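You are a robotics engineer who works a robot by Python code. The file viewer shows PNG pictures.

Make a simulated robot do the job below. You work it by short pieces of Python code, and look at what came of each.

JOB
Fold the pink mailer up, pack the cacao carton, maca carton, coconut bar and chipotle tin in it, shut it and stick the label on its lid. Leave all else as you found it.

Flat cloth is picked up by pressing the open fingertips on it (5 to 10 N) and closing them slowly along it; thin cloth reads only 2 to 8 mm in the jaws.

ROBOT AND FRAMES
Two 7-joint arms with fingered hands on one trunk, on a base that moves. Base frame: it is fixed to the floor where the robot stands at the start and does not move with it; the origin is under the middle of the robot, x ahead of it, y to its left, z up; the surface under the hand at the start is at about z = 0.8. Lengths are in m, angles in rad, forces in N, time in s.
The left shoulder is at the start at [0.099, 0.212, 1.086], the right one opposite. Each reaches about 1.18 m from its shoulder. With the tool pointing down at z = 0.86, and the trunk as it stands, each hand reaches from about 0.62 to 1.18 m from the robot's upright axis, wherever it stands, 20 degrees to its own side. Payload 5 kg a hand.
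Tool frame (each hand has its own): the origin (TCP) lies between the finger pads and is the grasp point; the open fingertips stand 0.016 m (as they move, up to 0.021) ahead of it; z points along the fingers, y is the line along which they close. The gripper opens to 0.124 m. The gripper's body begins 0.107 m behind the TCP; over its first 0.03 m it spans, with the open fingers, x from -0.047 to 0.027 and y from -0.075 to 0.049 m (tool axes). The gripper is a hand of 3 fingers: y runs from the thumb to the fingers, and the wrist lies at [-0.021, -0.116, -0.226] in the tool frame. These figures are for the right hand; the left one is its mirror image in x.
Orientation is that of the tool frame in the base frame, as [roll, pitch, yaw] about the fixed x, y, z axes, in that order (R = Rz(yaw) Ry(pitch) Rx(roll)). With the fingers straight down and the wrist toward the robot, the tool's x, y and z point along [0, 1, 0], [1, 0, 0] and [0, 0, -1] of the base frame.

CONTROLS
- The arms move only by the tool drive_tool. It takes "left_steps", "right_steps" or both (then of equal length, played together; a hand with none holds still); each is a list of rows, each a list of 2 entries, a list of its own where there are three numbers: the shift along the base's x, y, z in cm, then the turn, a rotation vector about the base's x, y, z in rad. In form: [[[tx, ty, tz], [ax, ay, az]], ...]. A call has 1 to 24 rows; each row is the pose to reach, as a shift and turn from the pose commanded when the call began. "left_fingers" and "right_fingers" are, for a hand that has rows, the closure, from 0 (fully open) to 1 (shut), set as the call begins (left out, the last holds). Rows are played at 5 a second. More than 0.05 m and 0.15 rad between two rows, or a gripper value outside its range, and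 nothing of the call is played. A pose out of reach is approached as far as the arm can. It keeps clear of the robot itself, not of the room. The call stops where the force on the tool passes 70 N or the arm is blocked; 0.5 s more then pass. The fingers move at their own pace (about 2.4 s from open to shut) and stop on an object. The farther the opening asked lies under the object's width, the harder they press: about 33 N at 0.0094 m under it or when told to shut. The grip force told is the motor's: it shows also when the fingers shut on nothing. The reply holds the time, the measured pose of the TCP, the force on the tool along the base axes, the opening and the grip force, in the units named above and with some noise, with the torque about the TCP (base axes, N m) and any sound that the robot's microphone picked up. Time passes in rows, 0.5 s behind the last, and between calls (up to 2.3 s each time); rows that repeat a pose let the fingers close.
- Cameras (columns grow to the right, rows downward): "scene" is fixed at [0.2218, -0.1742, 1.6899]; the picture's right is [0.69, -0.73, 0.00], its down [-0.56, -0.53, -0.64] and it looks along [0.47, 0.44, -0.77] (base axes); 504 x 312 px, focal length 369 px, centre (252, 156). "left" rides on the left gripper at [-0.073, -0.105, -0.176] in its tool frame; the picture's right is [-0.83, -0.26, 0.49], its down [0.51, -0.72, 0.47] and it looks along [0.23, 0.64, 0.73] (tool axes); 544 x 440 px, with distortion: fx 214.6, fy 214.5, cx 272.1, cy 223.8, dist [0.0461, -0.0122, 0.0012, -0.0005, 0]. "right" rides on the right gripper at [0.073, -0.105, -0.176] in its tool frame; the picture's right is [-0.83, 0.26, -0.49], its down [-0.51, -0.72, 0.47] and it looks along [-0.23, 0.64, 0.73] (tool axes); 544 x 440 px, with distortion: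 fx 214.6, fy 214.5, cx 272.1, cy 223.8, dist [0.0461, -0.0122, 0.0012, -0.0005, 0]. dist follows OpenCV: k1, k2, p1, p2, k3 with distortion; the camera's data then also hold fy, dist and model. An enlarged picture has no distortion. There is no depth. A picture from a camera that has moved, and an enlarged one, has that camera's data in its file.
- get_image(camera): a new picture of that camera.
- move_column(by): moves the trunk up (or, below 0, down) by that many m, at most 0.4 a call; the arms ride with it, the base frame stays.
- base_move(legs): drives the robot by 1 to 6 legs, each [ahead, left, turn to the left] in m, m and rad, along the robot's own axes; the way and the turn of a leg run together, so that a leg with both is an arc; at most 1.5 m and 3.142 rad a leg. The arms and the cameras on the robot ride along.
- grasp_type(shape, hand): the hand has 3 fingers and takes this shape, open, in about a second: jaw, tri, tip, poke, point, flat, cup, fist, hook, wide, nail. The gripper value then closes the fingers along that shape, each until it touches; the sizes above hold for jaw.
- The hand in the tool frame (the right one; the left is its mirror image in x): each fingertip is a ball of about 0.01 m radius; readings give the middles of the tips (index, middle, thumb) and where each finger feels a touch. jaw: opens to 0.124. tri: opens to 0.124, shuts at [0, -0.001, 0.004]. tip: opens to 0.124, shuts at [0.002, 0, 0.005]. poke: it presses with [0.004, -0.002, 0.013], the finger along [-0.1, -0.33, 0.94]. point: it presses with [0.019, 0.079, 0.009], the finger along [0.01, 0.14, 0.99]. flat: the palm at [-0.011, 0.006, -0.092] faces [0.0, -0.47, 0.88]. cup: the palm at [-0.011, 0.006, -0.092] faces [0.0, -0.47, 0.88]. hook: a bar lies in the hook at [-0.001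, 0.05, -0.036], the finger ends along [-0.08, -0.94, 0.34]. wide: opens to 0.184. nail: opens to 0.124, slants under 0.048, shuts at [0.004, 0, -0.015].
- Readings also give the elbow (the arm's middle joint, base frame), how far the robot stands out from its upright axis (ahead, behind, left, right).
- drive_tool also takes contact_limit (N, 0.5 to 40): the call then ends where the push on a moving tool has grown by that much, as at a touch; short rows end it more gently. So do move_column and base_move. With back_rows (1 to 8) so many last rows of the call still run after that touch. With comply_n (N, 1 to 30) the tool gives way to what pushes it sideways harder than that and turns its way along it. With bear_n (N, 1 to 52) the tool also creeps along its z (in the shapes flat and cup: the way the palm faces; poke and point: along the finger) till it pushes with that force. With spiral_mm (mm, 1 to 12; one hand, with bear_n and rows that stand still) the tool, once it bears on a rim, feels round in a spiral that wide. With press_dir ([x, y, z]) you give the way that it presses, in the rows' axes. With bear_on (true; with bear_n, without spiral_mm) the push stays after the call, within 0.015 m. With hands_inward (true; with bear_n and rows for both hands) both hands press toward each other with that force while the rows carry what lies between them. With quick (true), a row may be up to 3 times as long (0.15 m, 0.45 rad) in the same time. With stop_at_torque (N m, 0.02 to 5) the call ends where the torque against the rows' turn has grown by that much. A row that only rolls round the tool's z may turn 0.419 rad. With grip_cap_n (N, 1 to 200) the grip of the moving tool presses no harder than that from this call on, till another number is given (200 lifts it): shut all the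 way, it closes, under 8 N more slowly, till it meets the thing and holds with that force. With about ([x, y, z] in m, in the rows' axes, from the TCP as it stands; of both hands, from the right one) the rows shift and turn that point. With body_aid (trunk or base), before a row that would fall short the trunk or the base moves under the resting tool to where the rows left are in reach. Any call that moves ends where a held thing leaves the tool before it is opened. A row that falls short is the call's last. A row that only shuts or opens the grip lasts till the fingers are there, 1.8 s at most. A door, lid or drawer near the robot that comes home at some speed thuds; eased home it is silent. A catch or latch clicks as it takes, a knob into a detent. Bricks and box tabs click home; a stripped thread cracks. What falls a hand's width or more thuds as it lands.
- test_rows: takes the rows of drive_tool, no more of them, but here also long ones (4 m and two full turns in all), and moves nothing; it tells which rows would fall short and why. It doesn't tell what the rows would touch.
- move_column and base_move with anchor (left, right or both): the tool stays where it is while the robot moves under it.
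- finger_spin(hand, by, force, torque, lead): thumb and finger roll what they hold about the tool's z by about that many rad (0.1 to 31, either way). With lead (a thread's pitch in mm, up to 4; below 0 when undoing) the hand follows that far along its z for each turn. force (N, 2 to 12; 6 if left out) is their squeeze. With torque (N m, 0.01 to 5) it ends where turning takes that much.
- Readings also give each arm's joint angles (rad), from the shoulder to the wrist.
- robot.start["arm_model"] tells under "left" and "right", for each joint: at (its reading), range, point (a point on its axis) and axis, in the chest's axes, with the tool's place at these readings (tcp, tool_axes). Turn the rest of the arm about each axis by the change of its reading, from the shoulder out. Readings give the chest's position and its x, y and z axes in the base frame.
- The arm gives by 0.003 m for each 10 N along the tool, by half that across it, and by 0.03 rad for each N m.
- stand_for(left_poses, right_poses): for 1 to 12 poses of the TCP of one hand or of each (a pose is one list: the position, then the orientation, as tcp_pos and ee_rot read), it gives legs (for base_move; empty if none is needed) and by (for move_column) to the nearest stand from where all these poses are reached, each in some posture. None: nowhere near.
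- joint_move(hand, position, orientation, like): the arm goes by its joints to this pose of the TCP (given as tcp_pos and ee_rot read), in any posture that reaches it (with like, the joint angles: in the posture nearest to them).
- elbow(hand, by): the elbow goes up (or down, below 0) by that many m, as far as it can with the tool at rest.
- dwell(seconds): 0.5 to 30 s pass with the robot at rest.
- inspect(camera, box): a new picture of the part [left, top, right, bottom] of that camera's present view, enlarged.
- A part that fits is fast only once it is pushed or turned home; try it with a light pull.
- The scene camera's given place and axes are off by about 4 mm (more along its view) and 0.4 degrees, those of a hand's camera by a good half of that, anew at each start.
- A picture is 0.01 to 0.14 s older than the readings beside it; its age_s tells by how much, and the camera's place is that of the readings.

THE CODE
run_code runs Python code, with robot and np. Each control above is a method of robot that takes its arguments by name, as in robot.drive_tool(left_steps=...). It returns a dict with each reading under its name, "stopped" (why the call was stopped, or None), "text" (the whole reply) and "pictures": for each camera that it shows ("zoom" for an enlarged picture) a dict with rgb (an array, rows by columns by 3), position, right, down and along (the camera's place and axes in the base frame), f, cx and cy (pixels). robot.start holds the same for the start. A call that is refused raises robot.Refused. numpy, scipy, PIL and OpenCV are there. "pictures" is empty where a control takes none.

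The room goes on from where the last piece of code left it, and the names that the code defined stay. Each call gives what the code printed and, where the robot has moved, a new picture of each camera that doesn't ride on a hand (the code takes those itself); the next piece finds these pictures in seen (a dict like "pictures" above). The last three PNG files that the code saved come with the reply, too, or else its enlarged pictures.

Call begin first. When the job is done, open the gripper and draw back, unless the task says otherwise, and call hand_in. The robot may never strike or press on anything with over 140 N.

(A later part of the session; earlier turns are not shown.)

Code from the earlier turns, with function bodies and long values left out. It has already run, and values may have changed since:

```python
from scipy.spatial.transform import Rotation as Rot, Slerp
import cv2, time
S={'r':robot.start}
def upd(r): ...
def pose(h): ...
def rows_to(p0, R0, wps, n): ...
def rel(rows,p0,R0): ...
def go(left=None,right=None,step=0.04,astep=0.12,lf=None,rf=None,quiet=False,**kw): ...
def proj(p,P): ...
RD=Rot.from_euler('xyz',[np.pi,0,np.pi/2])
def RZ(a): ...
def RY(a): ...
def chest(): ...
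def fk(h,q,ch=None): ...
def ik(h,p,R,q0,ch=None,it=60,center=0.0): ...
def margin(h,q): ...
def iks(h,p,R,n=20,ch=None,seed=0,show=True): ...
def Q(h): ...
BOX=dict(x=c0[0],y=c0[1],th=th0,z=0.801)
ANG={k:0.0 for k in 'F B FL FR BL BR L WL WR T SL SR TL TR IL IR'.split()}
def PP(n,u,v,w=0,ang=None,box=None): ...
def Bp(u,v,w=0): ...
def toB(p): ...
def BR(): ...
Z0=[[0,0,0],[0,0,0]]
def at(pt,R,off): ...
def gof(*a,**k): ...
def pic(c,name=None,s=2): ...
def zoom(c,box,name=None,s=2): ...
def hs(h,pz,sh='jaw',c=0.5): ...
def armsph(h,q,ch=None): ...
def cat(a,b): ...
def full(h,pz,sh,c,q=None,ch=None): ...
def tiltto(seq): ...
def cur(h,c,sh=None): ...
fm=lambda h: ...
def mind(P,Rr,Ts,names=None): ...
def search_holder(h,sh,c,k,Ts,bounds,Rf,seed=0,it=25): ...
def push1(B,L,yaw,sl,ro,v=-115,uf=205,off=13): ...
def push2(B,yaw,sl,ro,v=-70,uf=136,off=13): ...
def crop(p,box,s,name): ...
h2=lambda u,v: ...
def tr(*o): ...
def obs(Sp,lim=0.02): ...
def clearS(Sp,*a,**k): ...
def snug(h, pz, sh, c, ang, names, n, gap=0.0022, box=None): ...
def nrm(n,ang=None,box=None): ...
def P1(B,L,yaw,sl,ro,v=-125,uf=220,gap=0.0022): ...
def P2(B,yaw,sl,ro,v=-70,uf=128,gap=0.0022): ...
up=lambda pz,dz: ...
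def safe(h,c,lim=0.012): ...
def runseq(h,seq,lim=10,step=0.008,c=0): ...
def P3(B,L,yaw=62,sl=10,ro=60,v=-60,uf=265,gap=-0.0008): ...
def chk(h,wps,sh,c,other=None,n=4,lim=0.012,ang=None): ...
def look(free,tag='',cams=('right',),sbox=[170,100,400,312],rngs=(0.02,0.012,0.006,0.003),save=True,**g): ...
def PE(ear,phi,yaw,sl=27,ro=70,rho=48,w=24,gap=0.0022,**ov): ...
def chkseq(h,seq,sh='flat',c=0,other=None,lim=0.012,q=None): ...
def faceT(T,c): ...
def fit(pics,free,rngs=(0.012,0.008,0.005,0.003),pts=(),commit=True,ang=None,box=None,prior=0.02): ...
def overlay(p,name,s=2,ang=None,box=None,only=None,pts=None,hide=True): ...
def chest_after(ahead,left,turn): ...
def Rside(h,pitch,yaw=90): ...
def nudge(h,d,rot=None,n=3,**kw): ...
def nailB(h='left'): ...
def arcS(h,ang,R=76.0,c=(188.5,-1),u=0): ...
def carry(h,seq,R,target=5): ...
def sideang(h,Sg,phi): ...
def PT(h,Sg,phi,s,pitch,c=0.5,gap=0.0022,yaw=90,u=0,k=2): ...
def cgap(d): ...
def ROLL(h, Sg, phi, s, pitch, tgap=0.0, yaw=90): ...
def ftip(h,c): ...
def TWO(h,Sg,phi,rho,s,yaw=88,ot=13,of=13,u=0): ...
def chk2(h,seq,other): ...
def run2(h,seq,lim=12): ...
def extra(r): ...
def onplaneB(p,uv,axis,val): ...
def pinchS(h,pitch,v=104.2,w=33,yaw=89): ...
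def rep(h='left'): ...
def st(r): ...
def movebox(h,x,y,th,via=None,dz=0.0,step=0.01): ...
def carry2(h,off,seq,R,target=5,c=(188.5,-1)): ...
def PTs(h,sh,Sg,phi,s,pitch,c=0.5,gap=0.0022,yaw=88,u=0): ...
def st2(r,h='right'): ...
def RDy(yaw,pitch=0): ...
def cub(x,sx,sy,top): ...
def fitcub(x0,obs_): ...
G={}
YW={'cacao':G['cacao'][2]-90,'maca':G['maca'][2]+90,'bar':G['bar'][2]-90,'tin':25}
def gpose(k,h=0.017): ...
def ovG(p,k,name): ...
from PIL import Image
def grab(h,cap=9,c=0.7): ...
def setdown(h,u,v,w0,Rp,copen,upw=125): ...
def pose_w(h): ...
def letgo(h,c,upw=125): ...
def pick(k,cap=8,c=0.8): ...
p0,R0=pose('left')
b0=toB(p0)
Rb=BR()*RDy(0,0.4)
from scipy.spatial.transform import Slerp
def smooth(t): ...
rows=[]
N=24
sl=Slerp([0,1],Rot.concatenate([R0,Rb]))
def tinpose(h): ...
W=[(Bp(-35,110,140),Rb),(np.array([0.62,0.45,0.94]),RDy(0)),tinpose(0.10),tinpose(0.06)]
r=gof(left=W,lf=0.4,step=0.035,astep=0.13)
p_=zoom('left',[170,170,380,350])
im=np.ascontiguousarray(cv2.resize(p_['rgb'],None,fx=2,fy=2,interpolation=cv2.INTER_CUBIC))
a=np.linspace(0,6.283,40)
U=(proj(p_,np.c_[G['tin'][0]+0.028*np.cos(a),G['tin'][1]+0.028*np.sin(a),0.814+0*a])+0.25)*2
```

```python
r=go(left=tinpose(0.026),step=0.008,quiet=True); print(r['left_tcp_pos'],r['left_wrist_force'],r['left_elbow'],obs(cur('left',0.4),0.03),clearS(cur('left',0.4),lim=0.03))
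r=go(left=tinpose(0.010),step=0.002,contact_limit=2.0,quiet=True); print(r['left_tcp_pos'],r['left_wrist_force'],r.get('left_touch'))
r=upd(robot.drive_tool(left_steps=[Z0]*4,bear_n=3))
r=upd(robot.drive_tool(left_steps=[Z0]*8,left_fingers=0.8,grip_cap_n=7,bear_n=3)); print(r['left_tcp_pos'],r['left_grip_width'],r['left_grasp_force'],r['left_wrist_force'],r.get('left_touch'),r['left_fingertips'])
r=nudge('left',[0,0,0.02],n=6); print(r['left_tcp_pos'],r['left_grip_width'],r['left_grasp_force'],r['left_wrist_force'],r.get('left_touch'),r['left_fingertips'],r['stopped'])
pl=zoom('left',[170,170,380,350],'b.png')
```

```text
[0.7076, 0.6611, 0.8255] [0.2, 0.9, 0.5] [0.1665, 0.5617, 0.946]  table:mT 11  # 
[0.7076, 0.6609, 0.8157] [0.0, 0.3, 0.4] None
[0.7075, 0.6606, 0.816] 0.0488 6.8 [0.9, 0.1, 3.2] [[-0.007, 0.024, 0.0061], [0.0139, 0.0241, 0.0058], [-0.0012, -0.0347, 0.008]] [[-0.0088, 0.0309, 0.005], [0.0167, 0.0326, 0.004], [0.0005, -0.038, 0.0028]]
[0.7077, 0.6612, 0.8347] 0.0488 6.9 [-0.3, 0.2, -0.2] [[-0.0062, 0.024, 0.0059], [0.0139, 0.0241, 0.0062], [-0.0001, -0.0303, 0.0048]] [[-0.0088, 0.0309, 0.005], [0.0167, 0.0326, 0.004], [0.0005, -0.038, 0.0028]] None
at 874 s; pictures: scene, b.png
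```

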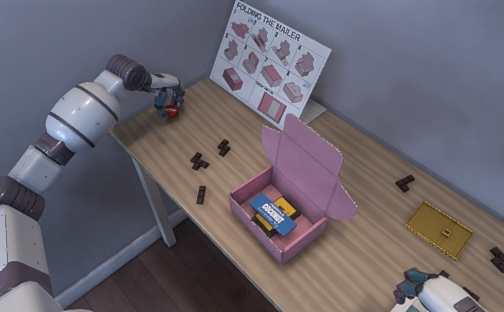

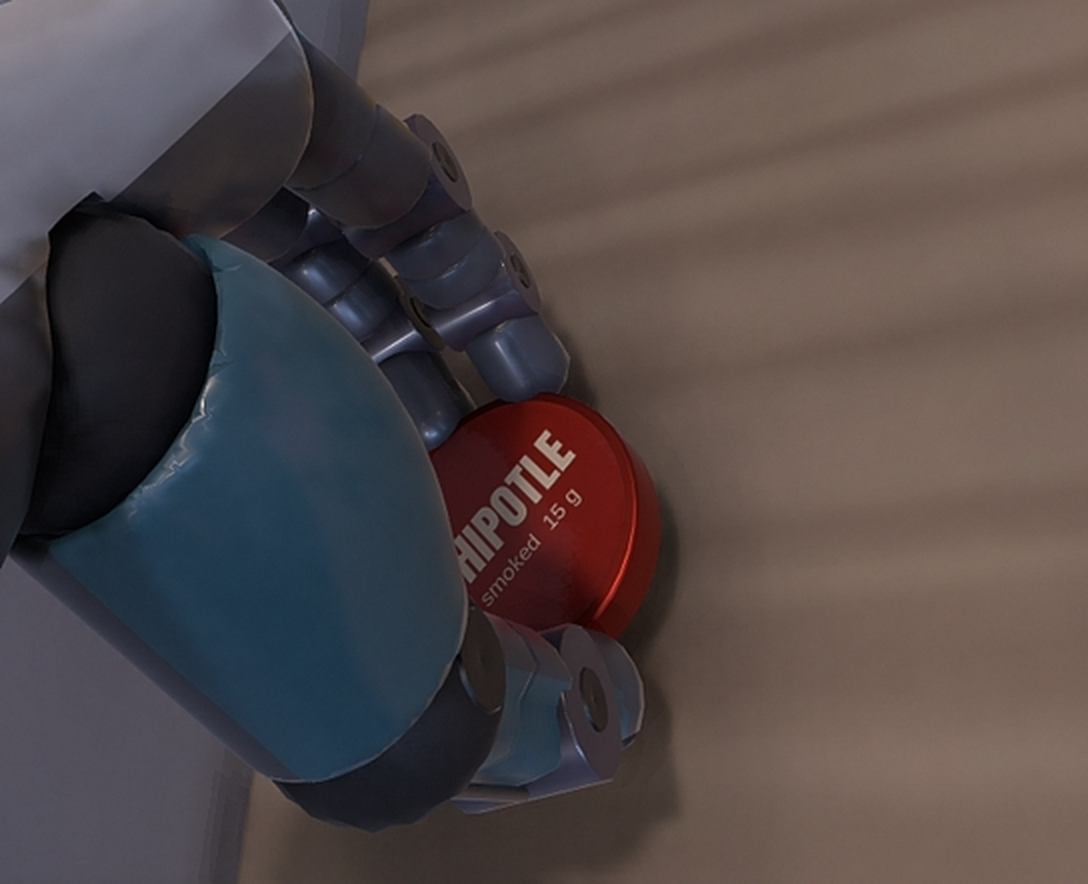

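```python
Rp=BR()*RDy(-90,0.4)
W=[tinpose(0.06),(np.array([0.655,0.42,0.86]),RDy(-40)),(Bp(-25,190,110),BR()*RDy(-70)),(Bp(-10,-2,110),Rp)]
chk('left',W,'jaw',0.6,n=3,lim=0.02)
r=go(left=W,step=0.02,astep=0.08); print(r['left_elbow'],extra(r))
if not r['stopped'] and r['left_grip_width']>0.044:
    r=setdown('left',-10,-2,36,Rp,0.44)
    if r['stopped'] and pose_w('left')<60: r=letgo('left',0.44)
pl=pic('left','b.png'); pz=zoom('scene',[210,130,370,280],'a.png')
```

```text
[ -7. 528.  41.]   #  m0.80
[ -7. 528.  49.]   #  m0.79
[ -7. 528.  57.]   #  m0.78
[-13. 446.  57.]   #  m0.74
[-19. 364.  57.]   #  m0.70
[-25. 282.  58.]   #  m0.66
[-25. 252.  75.]   #  m0.61
[-25. 221.  93.]   #  m0.52
[-25. 190. 110.]   #  m0.38
[-20. 126. 110.] SL:mT 19 | TL:mT 17 | IL:mT 17  #  m0.34
[-15.  62. 110.] TL:tT 18 | IL:tT 18  #  m0.30
[-10.  -2. 110.]   #  m0.26
t 881.7 stopped: None
  left [0.6302, 0.1347, 0.9125] [3.132, 0.001, -0.143] F [0.5, 0.2, -0.1] w 0.0484 g 6.9
   * left_touch: [[-0.0067, 0.0241, 0.0057], [0.0134, 0.0241, 0.0046], [0.0008, -0.0301, 0.0051]]
   * left joints allow a turn about the tool's z of: [2.269, -3.491]
[0.3517, 0.4572, 0.9076] []
near [-0.4, -0.2, -0.9] None []
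down [-11.6  -1.5  53.7] [-0.6, -0.5, -0.2] stopped in row 9 (left hand): the force on the tool changed by as much as was asked; the commanded pose now lies on the row's line, as far along as the tool got 0.0484 ["stopped in row 9 (left hand): the force on the tool changed by as much as was asked; the commanded pose now lies on the row's line, as far along as the tool got"]
open 0.0695 [-0.4, 0.6, -0.5] [None, None, [-0.0047, -0.0519, 0.0158]] []
up [0.5, -0.7, 0.0] None []
at 889 s; pictures: scene, b.png, a.png
```

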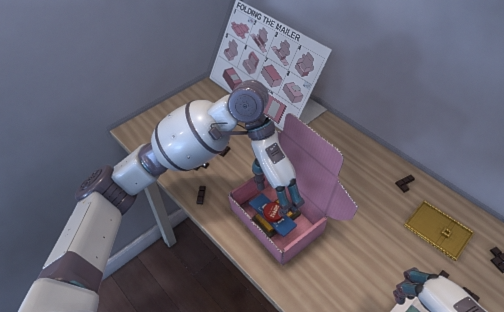

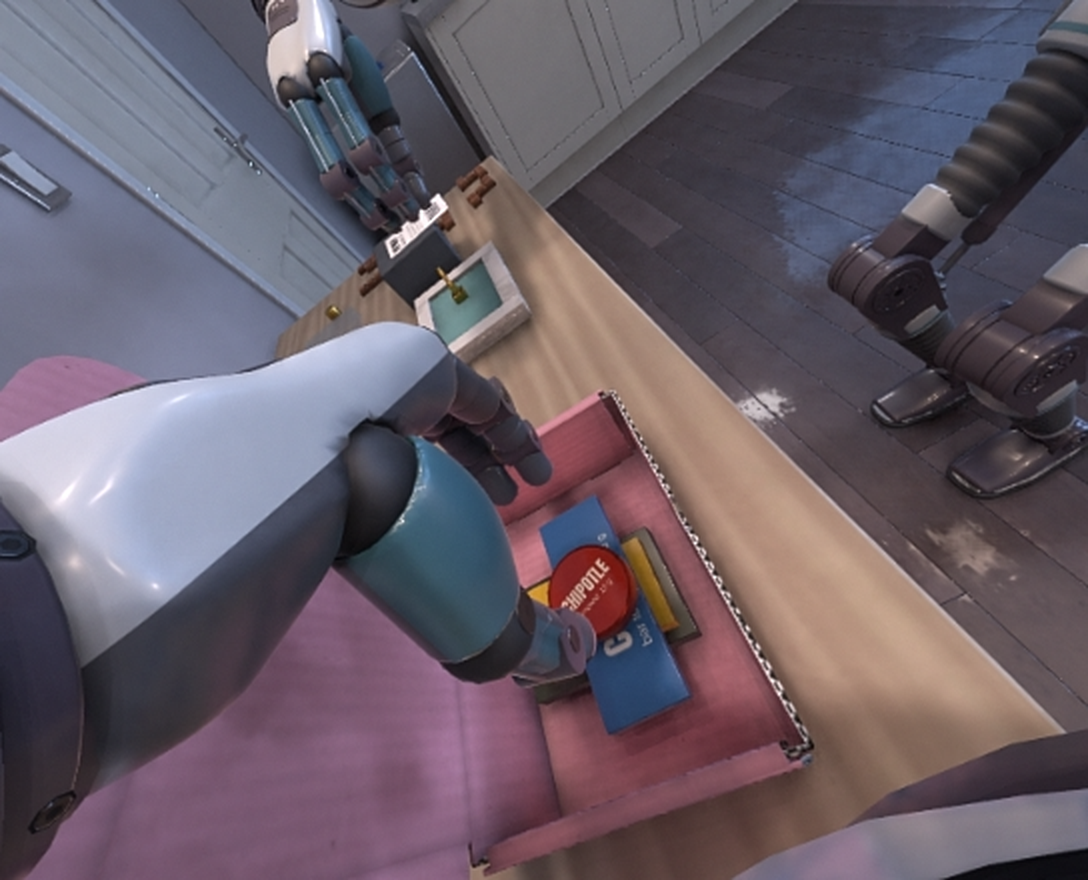

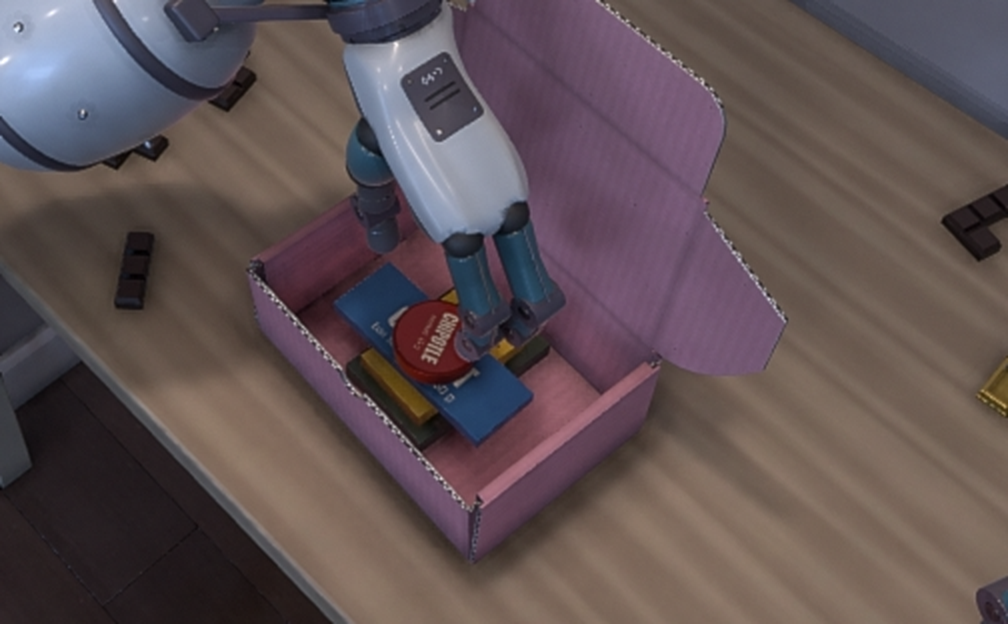

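```python
fit([pl,pz],['x','y','th'],rngs=(0.005,0.003))
r=gof(left=(Bp(-40,90,150),Rp),step=0.02,quiet=True)
BOX0=dict(BOX); BOX.update(x=0.635,y=0.04,th=-3.5)
def chest_at(x,y,th):
    cp,cR=chest(); x0,y0,t0=S['r']['robot x, y, heading']; Rz=Rot.from_euler('z',th-t0).as_matrix()
    return (np.array([x,y,0])+Rz@(cp-np.array([x0,y0,0])),Rz@cR)
def TK(h,L,T,lag=0,s=38,v=0,yaw=0):
    a=dict(ANG,L=L,T=T); d=a['B']-90+L+T
    R=BR()*RY(-(d-lag))*RZ(yaw)*RD
    return at(PP('T',287.5+s,v,-1.5,ang=a),R,np.array([0,0,0.004])),a
tseq=[(-3,0,0),(-3,20,-10),(-5,40,-8),(-7,60,0),(-9,80,6),(-11,100,12),(-12,115,18)]
for bx in (-0.12,-0.18):
  ch=chest_at(bx,0.085,np.radians(-3.5))
  for h,q0,v in (('right',[2.1,0.6,-1.5,2.0,0.9,-1.6,1.6],-25),):
    pz0,a=TK(h,-3,0,v=v); qs=iks(h,*pz0,ch=ch,n=12,show=False)
    for q in qs[:3]:
        print(h,bx,'start',np.round(q,2))
        for L,T,lag in tseq:
            pz_,a=TK(h,L,T,lag,v=v); q,e=ik(h,*pz_,q,ch,center=0.03); Sp=cat(hs(h,pz_,'jaw',0.97),armsph(h,q,ch))
            print('   ',L,T,'e%.3f m%.2f'%(e,margin(h,q)),np.round(fk(h,q,ch)[2][3],2),np.round(toB(pz_[0])),clearS(Sp,a,lim=0.012))
BOX.update(BOX0)
```

```text
fit n [154, 208] med 0.77 mm x=0.6395(0.0001) y=0.1355(0.0001) th=-8.0(0.1)
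right -0.12 start [ 2.32  0.49 -1.31  1.56 -1.95  1.61 -2.13]
    -3 0 e0.000 m0.44 [ 0.38 -0.35  1.17] [ 92. -25. 257.] T:tT -0  # 
    -3 20 e0.000 m0.43 [ 0.35 -0.41  1.16] [ 77. -25. 256.] T:tT -1  # 
    -5 40 e0.000 m0.06 [ 0.34 -0.42  1.15] [ 70. -25. 251.] T:tT -0  # 
    -7 60 e0.006 m0.03 [ 0.32 -0.28  1.38] [ 65. -25. 242.] T:tT -0  # 
    -9 80 e0.033 m0.03 [ 0.33 -0.2   1.39] [ 63. -25. 230.] T:tT -1  # 
    -11 100 e0.062 m0.03 [ 0.36 -0.16  1.37] [ 64. -25. 217.] T:tT -1  # 
    -12 115 e0.083 m0.03 [ 0.38 -0.14  1.34] [ 67. -25. 207.] T:tT -1  # 
right -0.12 start [ 2.6   0.5  -1.72  1.56  1.44 -1.35  1.08]
    -3 0 e0.000 m0.44 [ 0.37 -0.36  1.23] [ 92. -25. 257.] T:tT -0  # 
    -3 20 e0.000 m0.50 [ 0.34 -0.41  1.2 ] [ 77. -25. 256.] T:tT -1  # 
    -5 40 e0.000 m0.42 [ 0.34 -0.42  1.15] [ 70. -25. 251.] T:tT -0  # 
    -7 60 e0.000 m0.37 [ 0.34 -0.43  1.1 ] [ 65. -25. 242.] T:tT -0  # 
    -9 80 e0.000 m0.36 [ 0.34 -0.43  1.05] [ 63. -25. 230.] T:tT -1  # 
    -11 100 e0.000 m0.41 [ 0.33 -0.42  0.99] [ 64. -25. 217.] T:tT -1  # 
    -12 115 e0.000 m0.47 [ 0.32 -0.42  0.95] [ 67. -25. 207.] T:tT -1  # 
right -0.18 start [ 2.29  0.4  -1.28  1.35 -2.    1.58 -2.25]
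    -3 0 e0.000 m0.47 [ 0.34 -0.32  1.16] [ 92. -25. 257.] T:tT -0  # 
    -3 20 e0.000 m0.42 [ 0.31 -0.39  1.15] [ 77. -25. 256.] T:tT -1  # 
    -5 40 e0.000 m0.05 [ 0.3  -0.41  1.14] [ 70. -25. 251.] T:tT -0  # 
    -7 60 e0.005 m0.03 [ 0.27 -0.25  1.39] [ 65. -25. 242.] T:tT -0  # 
    -9 80 e0.037 m0.03 [ 0.28 -0.21  1.39] [ 63. -25. 230.] T:tT -1  # 
    -11 100 e0.070 m0.03 [ 0.31 -0.17  1.35] [ 64. -25. 217.] T:tT -1  # 
    -12 115 e0.092 m0.03 [ 0.32 -0.14  1.33] [ 67. -25. 207.] T:tT -1  # 
right -0.18 start [ 2.58  0.41 -1.75  1.35  1.47 -1.3   0.97]
    -3 0 e0.000 m0.45 [ 0.32 -0.32  1.23] [ 92. -25. 257.] T:tT -0  # 
    -3 20 e0.000 m0.50 [ 0.3  -0.39  1.2 ] [ 77. -25. 256.] T:tT -1  # 
    -5 40 e0.000 m0.58 [ 0.3  -0.4   1.15] [ 70. -25. 251.] T:tT -0  # 
    -7 60 e0.000 m0.52 [ 0.3  -0.41  1.1 ] [ 65. -25. 242.] T:tT -0  # 
    -9 80 e0.000 m0.51 [ 0.29 -0.41  1.05] [ 63. -25. 230.] T:tT -1  # 
    -11 100 e0.000 m0.56 [ 0.29 -0.41  0.99] [ 64. -25. 217.] T:tT -1  # 
    -12 115 e0.000 m0.62 [ 0.28 -0.4   0.95] [ 67. -25. 207.] T:tT -1  # 
right -0.18 start [ 1.81 -0.31  0.04  1.35 -0.3  -1.98  0.03]
    -3 0 e0.000 m0.03 [ 0.35 -0.01  0.95] [ 92. -25. 257.] T:tT -0  # 
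    -3 20 e0.000 m0.20 [ 0.3  -0.05  0.83] [ 77. -25. 256.] T:tT -1  # 
    -5 40 e0.000 m0.33 [ 0.26 -0.11  0.77] [ 70. -25. 251.] T:tT -0  # 
    -7 60 e0.000 m0.41 [ 0.23 -0.14  0.74] [ 65. -25. 242.] T:tT -0  # 
    -9 80 e0.000 m0.47 [ 0.19 -0.17  0.71] [ 63. -25. 230.] T:tT -1  # 
    -11 100 e0.000 m0.46 [ 0.15 -0.16  0.68] [ 64. -25. 217.] T:tT -1  # 
    -12 115 e0.000 m0.39 [ 0.12 -0.13  0.67] [ 67. -25. 207.] T:tT -1  #
at 891 s; pictures: scene
```

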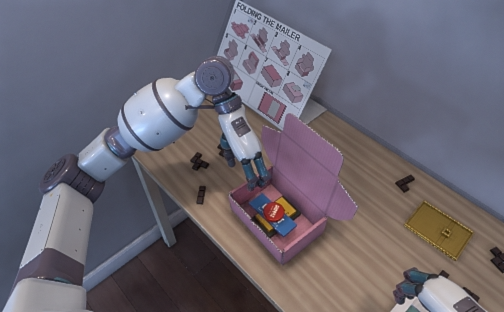

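```python
Rs=Rside('left',0,90)
r=gof(left=[(Bp(-15,104,125),Rs)],lf=0.72,step=0.02,quiet=True)
r=upd(robot.elbow(hand='left',by=0.08)); print(r['left_elbow'],Q('left'))
print(clearS(hs('left',(Bp(-15,104,60),Rs),'jaw',0.72),lim=0.02))
r=go(left=(Bp(-15,104,60),Rs),step=0.012,quiet=True); print(r['left_wrist_force'],r.get('left_touch'))
r=upd(robot.drive_tool(left_steps=[Z0]*6,left_fingers=1.0,grip_cap_n=20)); st2(r,'left'); print(r.get('left_touch'))
L=movebox('left',0.635,0.04,-3.5)
r=go(left=L,step=0.005,astep=0.02); 
BOX.update(x=0.635,y=0.04,th=-3.5)
ps=look(['x','y','th','B','L'],cams=('right',),sbox=[200,110,420,312])
```

```text
[0.294, 0.5368, 1.032] [ 1.717  1.244 -0.834  1.737  2.046 -1.587 -1.084]
FL:iT 16 | BL:mT 16 | SL:tT 13 | TL:i2 19 | IL:mT 12  # 
[0.1, 1.0, -0.7] None
t 897.1 w 0.0078 g 20.0 F [-0.  -0.5 -1.2] [-14.9 104.2  61. ] None []
[[-0.008, 0.0054, 0.0058], [0.0162, 0.0048, 0.0032], [0.0002, -0.0041, 0.0025]]
t 901.4 stopped: None
  left [0.6265, 0.1462, 0.8618] [3.136, 0.001, -0.061] F [0.5, 0.4, -0.2] w 0.0086 g 19.8
   * left_touch: [[-0.008, 0.0048, 0.005], [0.0162, 0.0057, 0.0036], [0.0004, -0.0045, 0.0032]]
   * left joints allow a turn about the tool's z of: [2.443, -3.491]
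fit n [193, 223] med 0.91 mm x=0.6337(0.0002) y=0.0419(0.0002) th=-6.9(0.1) B=90.6(0.3) L=-6.2(0.5)
at 901 s; pictures: scene, r.png, s.png
```

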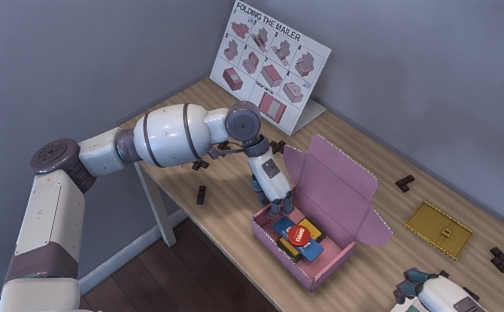

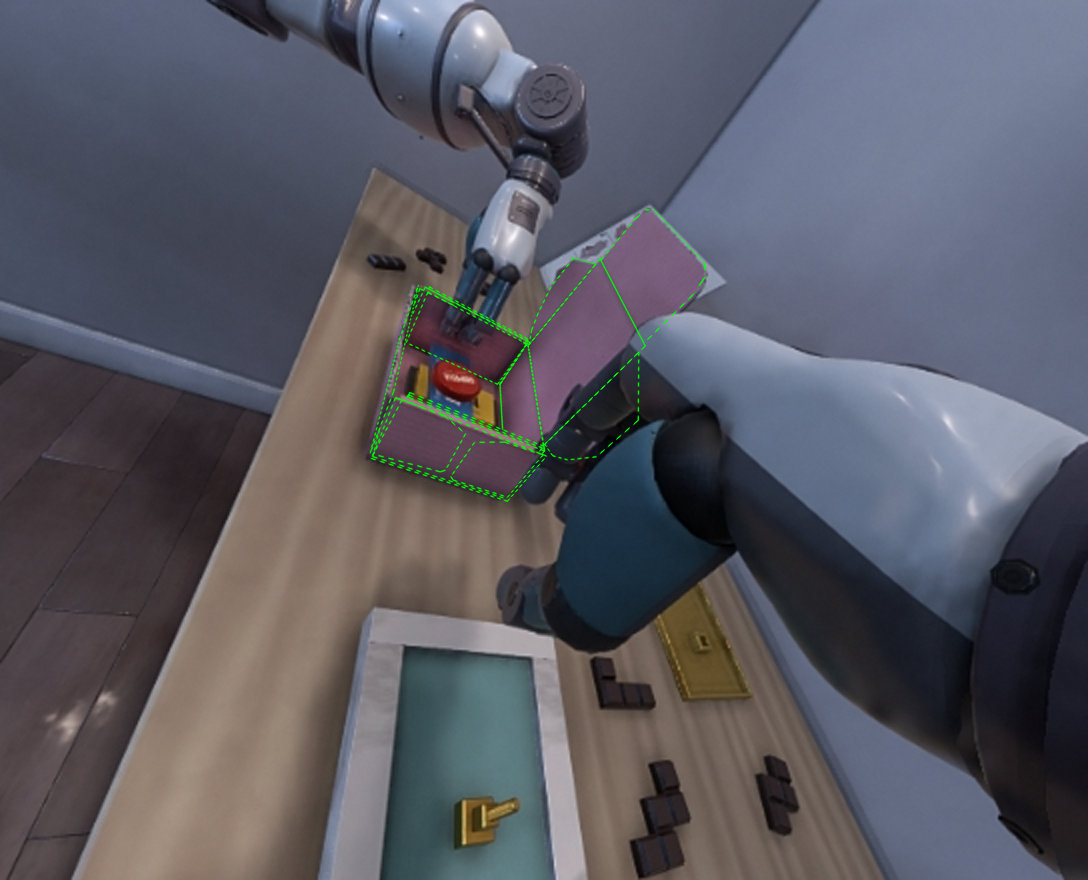

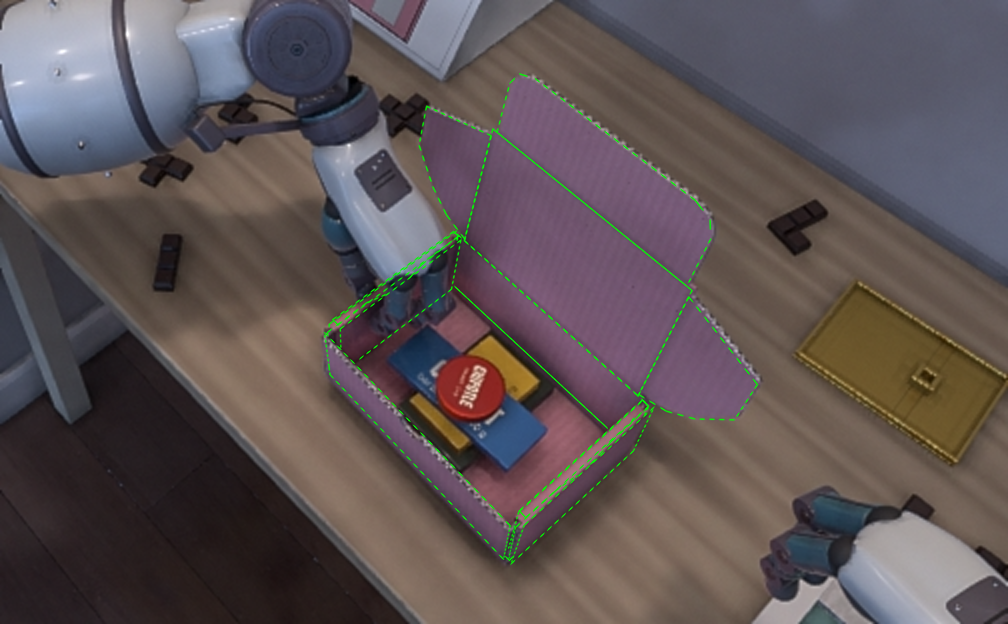

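```python
ANG.update(B=88,L=-3.6)
r=upd(robot.base_move(legs=[[-0.147,0.156,0]],anchor='left')); print(r['robot x, y, heading'],r['stopped'],r['left_elbow'],r['left_tcp_pos'],r['left_wrist_force'],r['right_tcp_pos'],Q('left'),Q('right'),extra(r))
ps=look(['x','y','th','L'],cams=('right',),sbox=[200,110,420,312],save=False)
pz0,a=TK('right',ANG['L'],0,v=-25); pzU=up(pz0,0.07)
q=Q('right')
for w in rows_to(*pose('right'),[(np.array([0.50,-0.05,1.12]),BR()*RDy(30,5)),pzU],[6,6]):
    Sp,q=full('right',w,'jaw',0.7,q); print(np.round(w[0],3),np.round(q,2),'m%.2f'%margin('right',q),clearS(Sp,other=cur('left',0.95),lim=0.03))
```

```text
[-0.1769, 0.0868, -0.118] None [0.3321, 0.5401, 0.9668] [0.6237, 0.1472, 0.862] [0.1, 0.4, 0.7] [0.4592, -0.0695, 0.972] [ 1.806  0.733 -0.984  1.543  1.737 -1.414 -0.801] [ 2.065  1.031 -1.258  2.072  1.866 -0.904 -0.325] []
fit n [117, 191] med 0.52 mm x=0.6292(0.0002) y=0.0423(0.0001) th=-6.1(0.1) L=-3.1(0.1)
[ 0.466 -0.066  0.997] [ 2.14  1.02 -1.28  2.09  1.76 -0.92 -0.1 ] m0.43 hands m1-palm 178  # 
[ 0.473 -0.063  1.021] [ 2.22  0.99 -1.3   2.1   1.66 -0.97  0.11] m0.42 hands m1-palm 180  # 
[ 0.48  -0.06   1.046] [ 2.29  0.96 -1.31  2.1   1.58 -1.03  0.3 ] m0.42 hands iT-palm 182  # 
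[ 0.486 -0.057  1.071] [ 2.35  0.92 -1.33  2.09  1.52 -1.12  0.47] m0.43 hands iT-palm 186  # 
[ 0.493 -0.053  1.095] [ 2.42  0.87 -1.34  2.06  1.48 -1.21  0.61] m0.45 hands iT-palm 194  # 
[ 0.5  -0.05  1.12] [ 2.48  0.82 -1.35  2.03  1.45 -1.31  0.74] m0.48 hands iT-palm 205  # 
[ 0.536 -0.04   1.122] [ 2.49  0.74 -1.38  1.93  1.42 -1.35  0.8 ] m0.48 hands iT-palm 189  # 
[ 0.573 -0.031  1.123] [ 2.5   0.67 -1.41  1.82  1.4  -1.38  0.84] m0.47 hands iT-palm 179  # 
[ 0.609 -0.021  1.125] [ 2.51  0.59 -1.43  1.7   1.39 -1.41  0.88] m0.46 hands iT-palm 174  # 
[ 0.646 -0.012  1.127] [ 2.51  0.51 -1.46  1.57  1.37 -1.44  0.9 ] m0.45 hands iT-palm 173  # 
[ 0.682 -0.002  1.129] [ 2.52  0.42 -1.48  1.42  1.37 -1.47  0.92] m0.45 T:mT 21 | hands tT-palm 175  # 
[0.718 0.008 1.13 ] [ 2.52  0.32 -1.5   1.25  1.37 -1.5   0.92] m0.44 T:mT 30 | hands tT-palm 176  #
at 906 s; pictures: scene, 972_zoom.png
```

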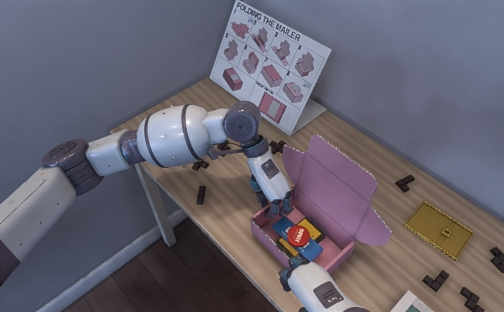

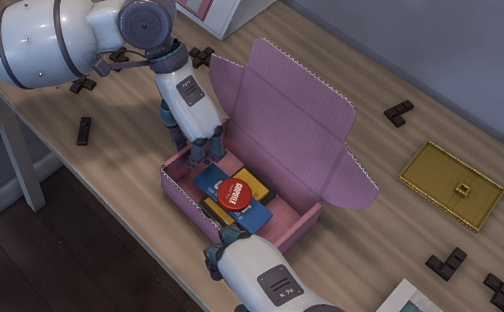

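```python
tv=-5
pz0,a=TK('right',ANG['L'],0,v=tv); pzU=up(pz0,0.075)
r=gof(right=[(np.array([0.50,-0.05,1.12]),BR()*RDy(30,5)),pzU],rf=0.68,step=0.035,astep=0.12,quiet=True); print(Q('right'),r['right_elbow'])
ps=look(['x','y','th','L','T'],cams=('right',),sbox=[200,110,420,312])
oth=cur('left',0.95); q=Q('right')
for L_,T_,lag in tseq:
    pz_,a=TK('right',L_,T_,lag,v=tv); Sp,q=full('right',pz_,'jaw',0.97,q)
    print('   ',L_,T_,'m%.2f'%margin('right',q),np.round(fk('right',q)[2][3],2),np.round(toB(pz_[0])),clearS(Sp,a,oth,lim=0.02))
```

```text
[ 2.534  0.284 -1.492  1.222  1.374 -1.511  0.93 ] [0.3229, -0.2845, 1.2456]
fit n [138, 140] med 0.48 mm x=0.6291(0.0001) y=0.0431(0.0001) th=-6.2(0.1) L=-3.7(0.1) T=1.4(0.4)
    -3 0 m0.51 [ 0.33 -0.3   1.21] [ 91.  -5. 257.] T:tT -0 | hands tT-palm 117  # 
    -3 20 m0.48 [ 0.3  -0.36  1.21] [ 76.  -5. 256.] T:tT -1 | hands tT-palm 107  # 
    -5 40 m0.51 [ 0.3  -0.37  1.2 ] [ 69.  -5. 251.] T:tT -0 | hands t2-palm 97  # 
    -7 60 m0.55 [ 0.3  -0.38  1.18] [ 64.  -5. 242.] T:tT -0 | hands t1-palm 85  # 
    -9 80 m0.50 [ 0.31 -0.37  1.15] [ 62.  -5. 230.] T:tT -1 | hands t1-m0 69  # 
    -11 100 m0.40 [ 0.32 -0.36  1.12] [ 64.  -5. 217.] T:tT -1 | hands t0-m0 53  # 
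    -12 115 m0.34 [ 0.32 -0.35  1.1 ] [ 66.  -5. 207.] T:tT -1 | hands t0-m0 45  #
at 909 s; pictures: scene, r.png, s.png
```

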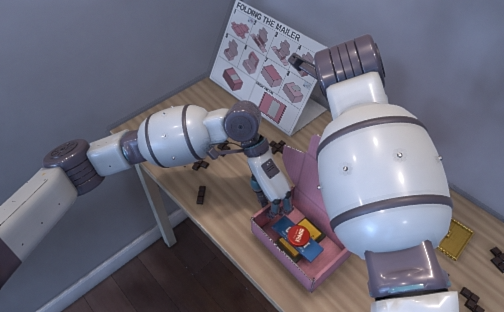

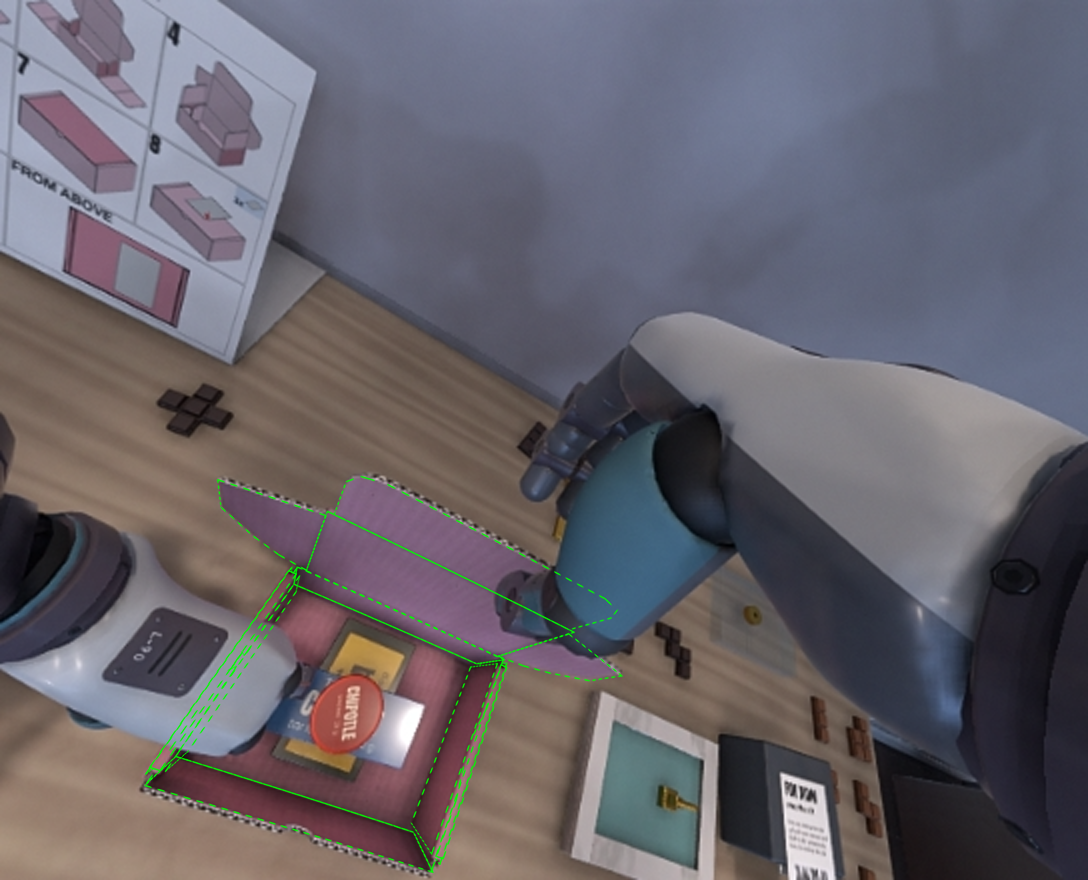

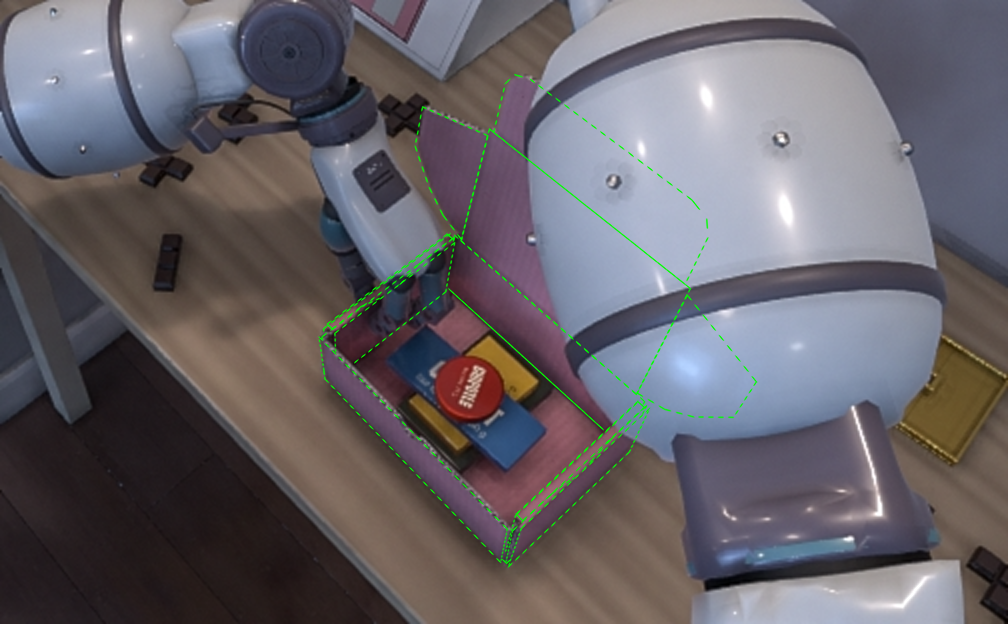

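```python
pz0,a=TK('right',-3.6,1,v=tv,s=40)
r=go(right=pz0,step=0.012,quiet=True); print(r['right_wrist_force'],r.get('right_touch'))
r=upd(robot.drive_tool(right_steps=[Z0]*6,right_fingers=1.0,grip_cap_n=25)); st2(r); print(r.get('right_touch'))
tseq=[(-3.6,12,-8),(-4,25,-12),(-5,40,-10),(-7,60,-3)]
def runT(seq):
    for L_,T_,lag in seq:
        pz_,a=TK('right',L_,T_,lag,v=tv,s=40)
        r=go(right=pz_,step=0.005,astep=0.06,quiet=True); F=BR().inv().apply(r['right_wrist_force'])
        print(L_,T_,r['stopped'],F.round(1),r['right_wrist_torque'],'w',r['right_grip_width'],'left',BR().inv().apply(r['left_wrist_force']).round(1),np.round(r['right_elbow'],2),extra(r))
        if r['stopped'] or np.linalg.norm(F)>14: return False
    return True
ok=runT(tseq)
pl=pic('left','b.png'); pr=pic('right','c.png')
```

```text
[-0.2, 0.5, 0.1] None
t 914.1 w 0.0 g 25.1 F [0.6 0.7 0.4] [ 94.2  -6.6 258.1] None []
[[0.0097, -0.0018, 0.005], [-0.0148, -0.001, 0.0055], [0.0005, -0.0044, 0.0036]]
-3.6 12 None [-0.8  0.4  0.4] [-0.01, 0.06, 0.04] w 0.0 left [-0.8  1.  -0.5] [ 0.31 -0.35  1.21] []
-4 25 None [-1.8  0.6  4.9] [-0.04, 0.19, 0.03] w 0.0 left [ 0.   0.5 -0.2] [ 0.3  -0.37  1.19] []
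-5 40 None [-0.7  2.8 11.4] [0.03, 0.07, 0.0] w 0.0 left [-0.1 -0.4  0.7] [ 0.3  -0.38  1.18] []
-7 60 None [-0.9 -0.8 11. ] [0.01, -0.11, 0.03] w 0.0 left [ 1.4  1.  -0.5] [ 0.3  -0.38  1.15] []
at 920 s; pictures: scene, b.png, c.png
```

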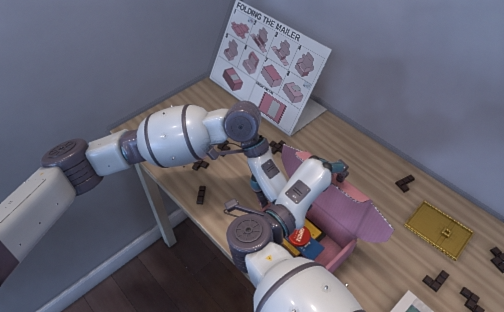

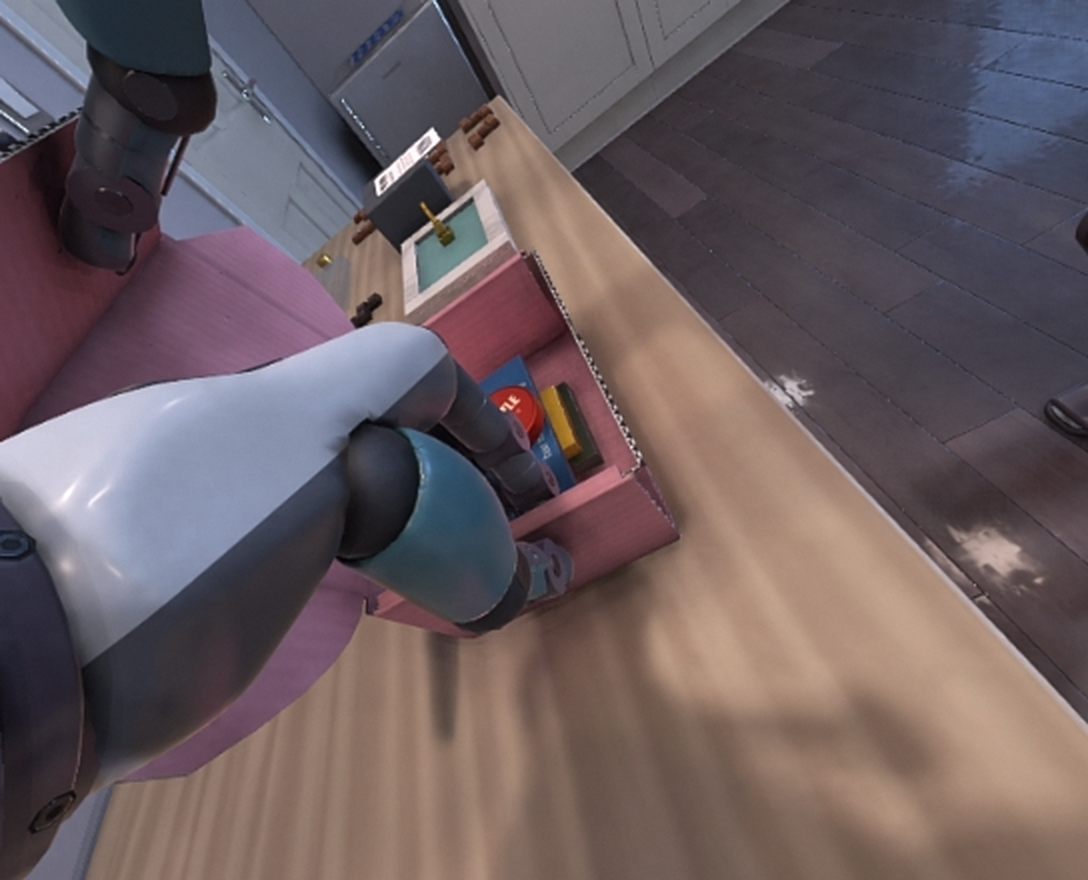

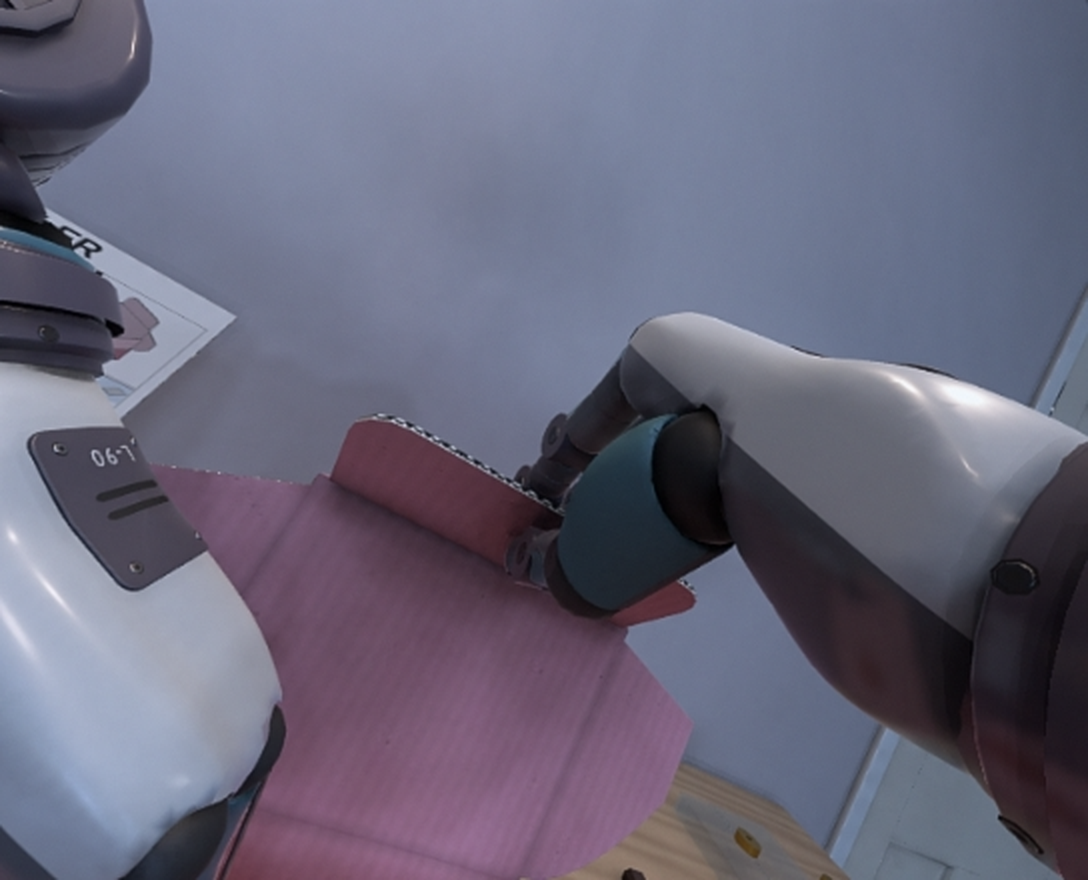

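```python
ok=runT([(-8,72,-2),(-9,84,1),(-10,96,5),(-11,107,10),(-12,116,14)])
ANG.update(L=-12,T=115)
ps=look(['x','y','th','L','T'],cams=('right','left'),sbox=[200,110,420,312],rngs=(0.01,0.006,0.003))
```

```text
-8 72 None [-0.4 -3.7  8.2] [0.0, -0.14, 0.06] w 0.0 left [ 0.1  1.8 -0.8] [ 0.3  -0.37  1.13] []
-9 84 None [-0.5 -4.6  7.4] [0.0, -0.15, -0.03] w 0.0 left [-0.3  1.5  0.9] [ 0.31 -0.37  1.11] []
-10 96 None [ 0.4 -1.9  8.2] [0.01, -0.15, 0.05] w 0.0 left [0.9 0.5 0.2] [ 0.31 -0.36  1.09] []
-11 107 None [-0.4 -1.  10.8] [0.03, -0.32, 0.08] w 0.0 left [ 1.1 -1.2  0.4] [ 0.32 -0.35  1.09] []
-12 116 None [ 0.8 -2.  13.3] [-0.03, -0.35, 0.05] w 0.0 left [ 0.4 -0.3  0.1] [ 0.32 -0.34  1.08] []
fit n [49, 197, 211] med 0.78 mm x=0.6338(0.0000) y=0.0418(0.0001) th=-3.8(0.1) L=-9.4(0.1) T=115.9(0.0)
at 925 s; pictures: scene, r.png, l.png, s.png
```

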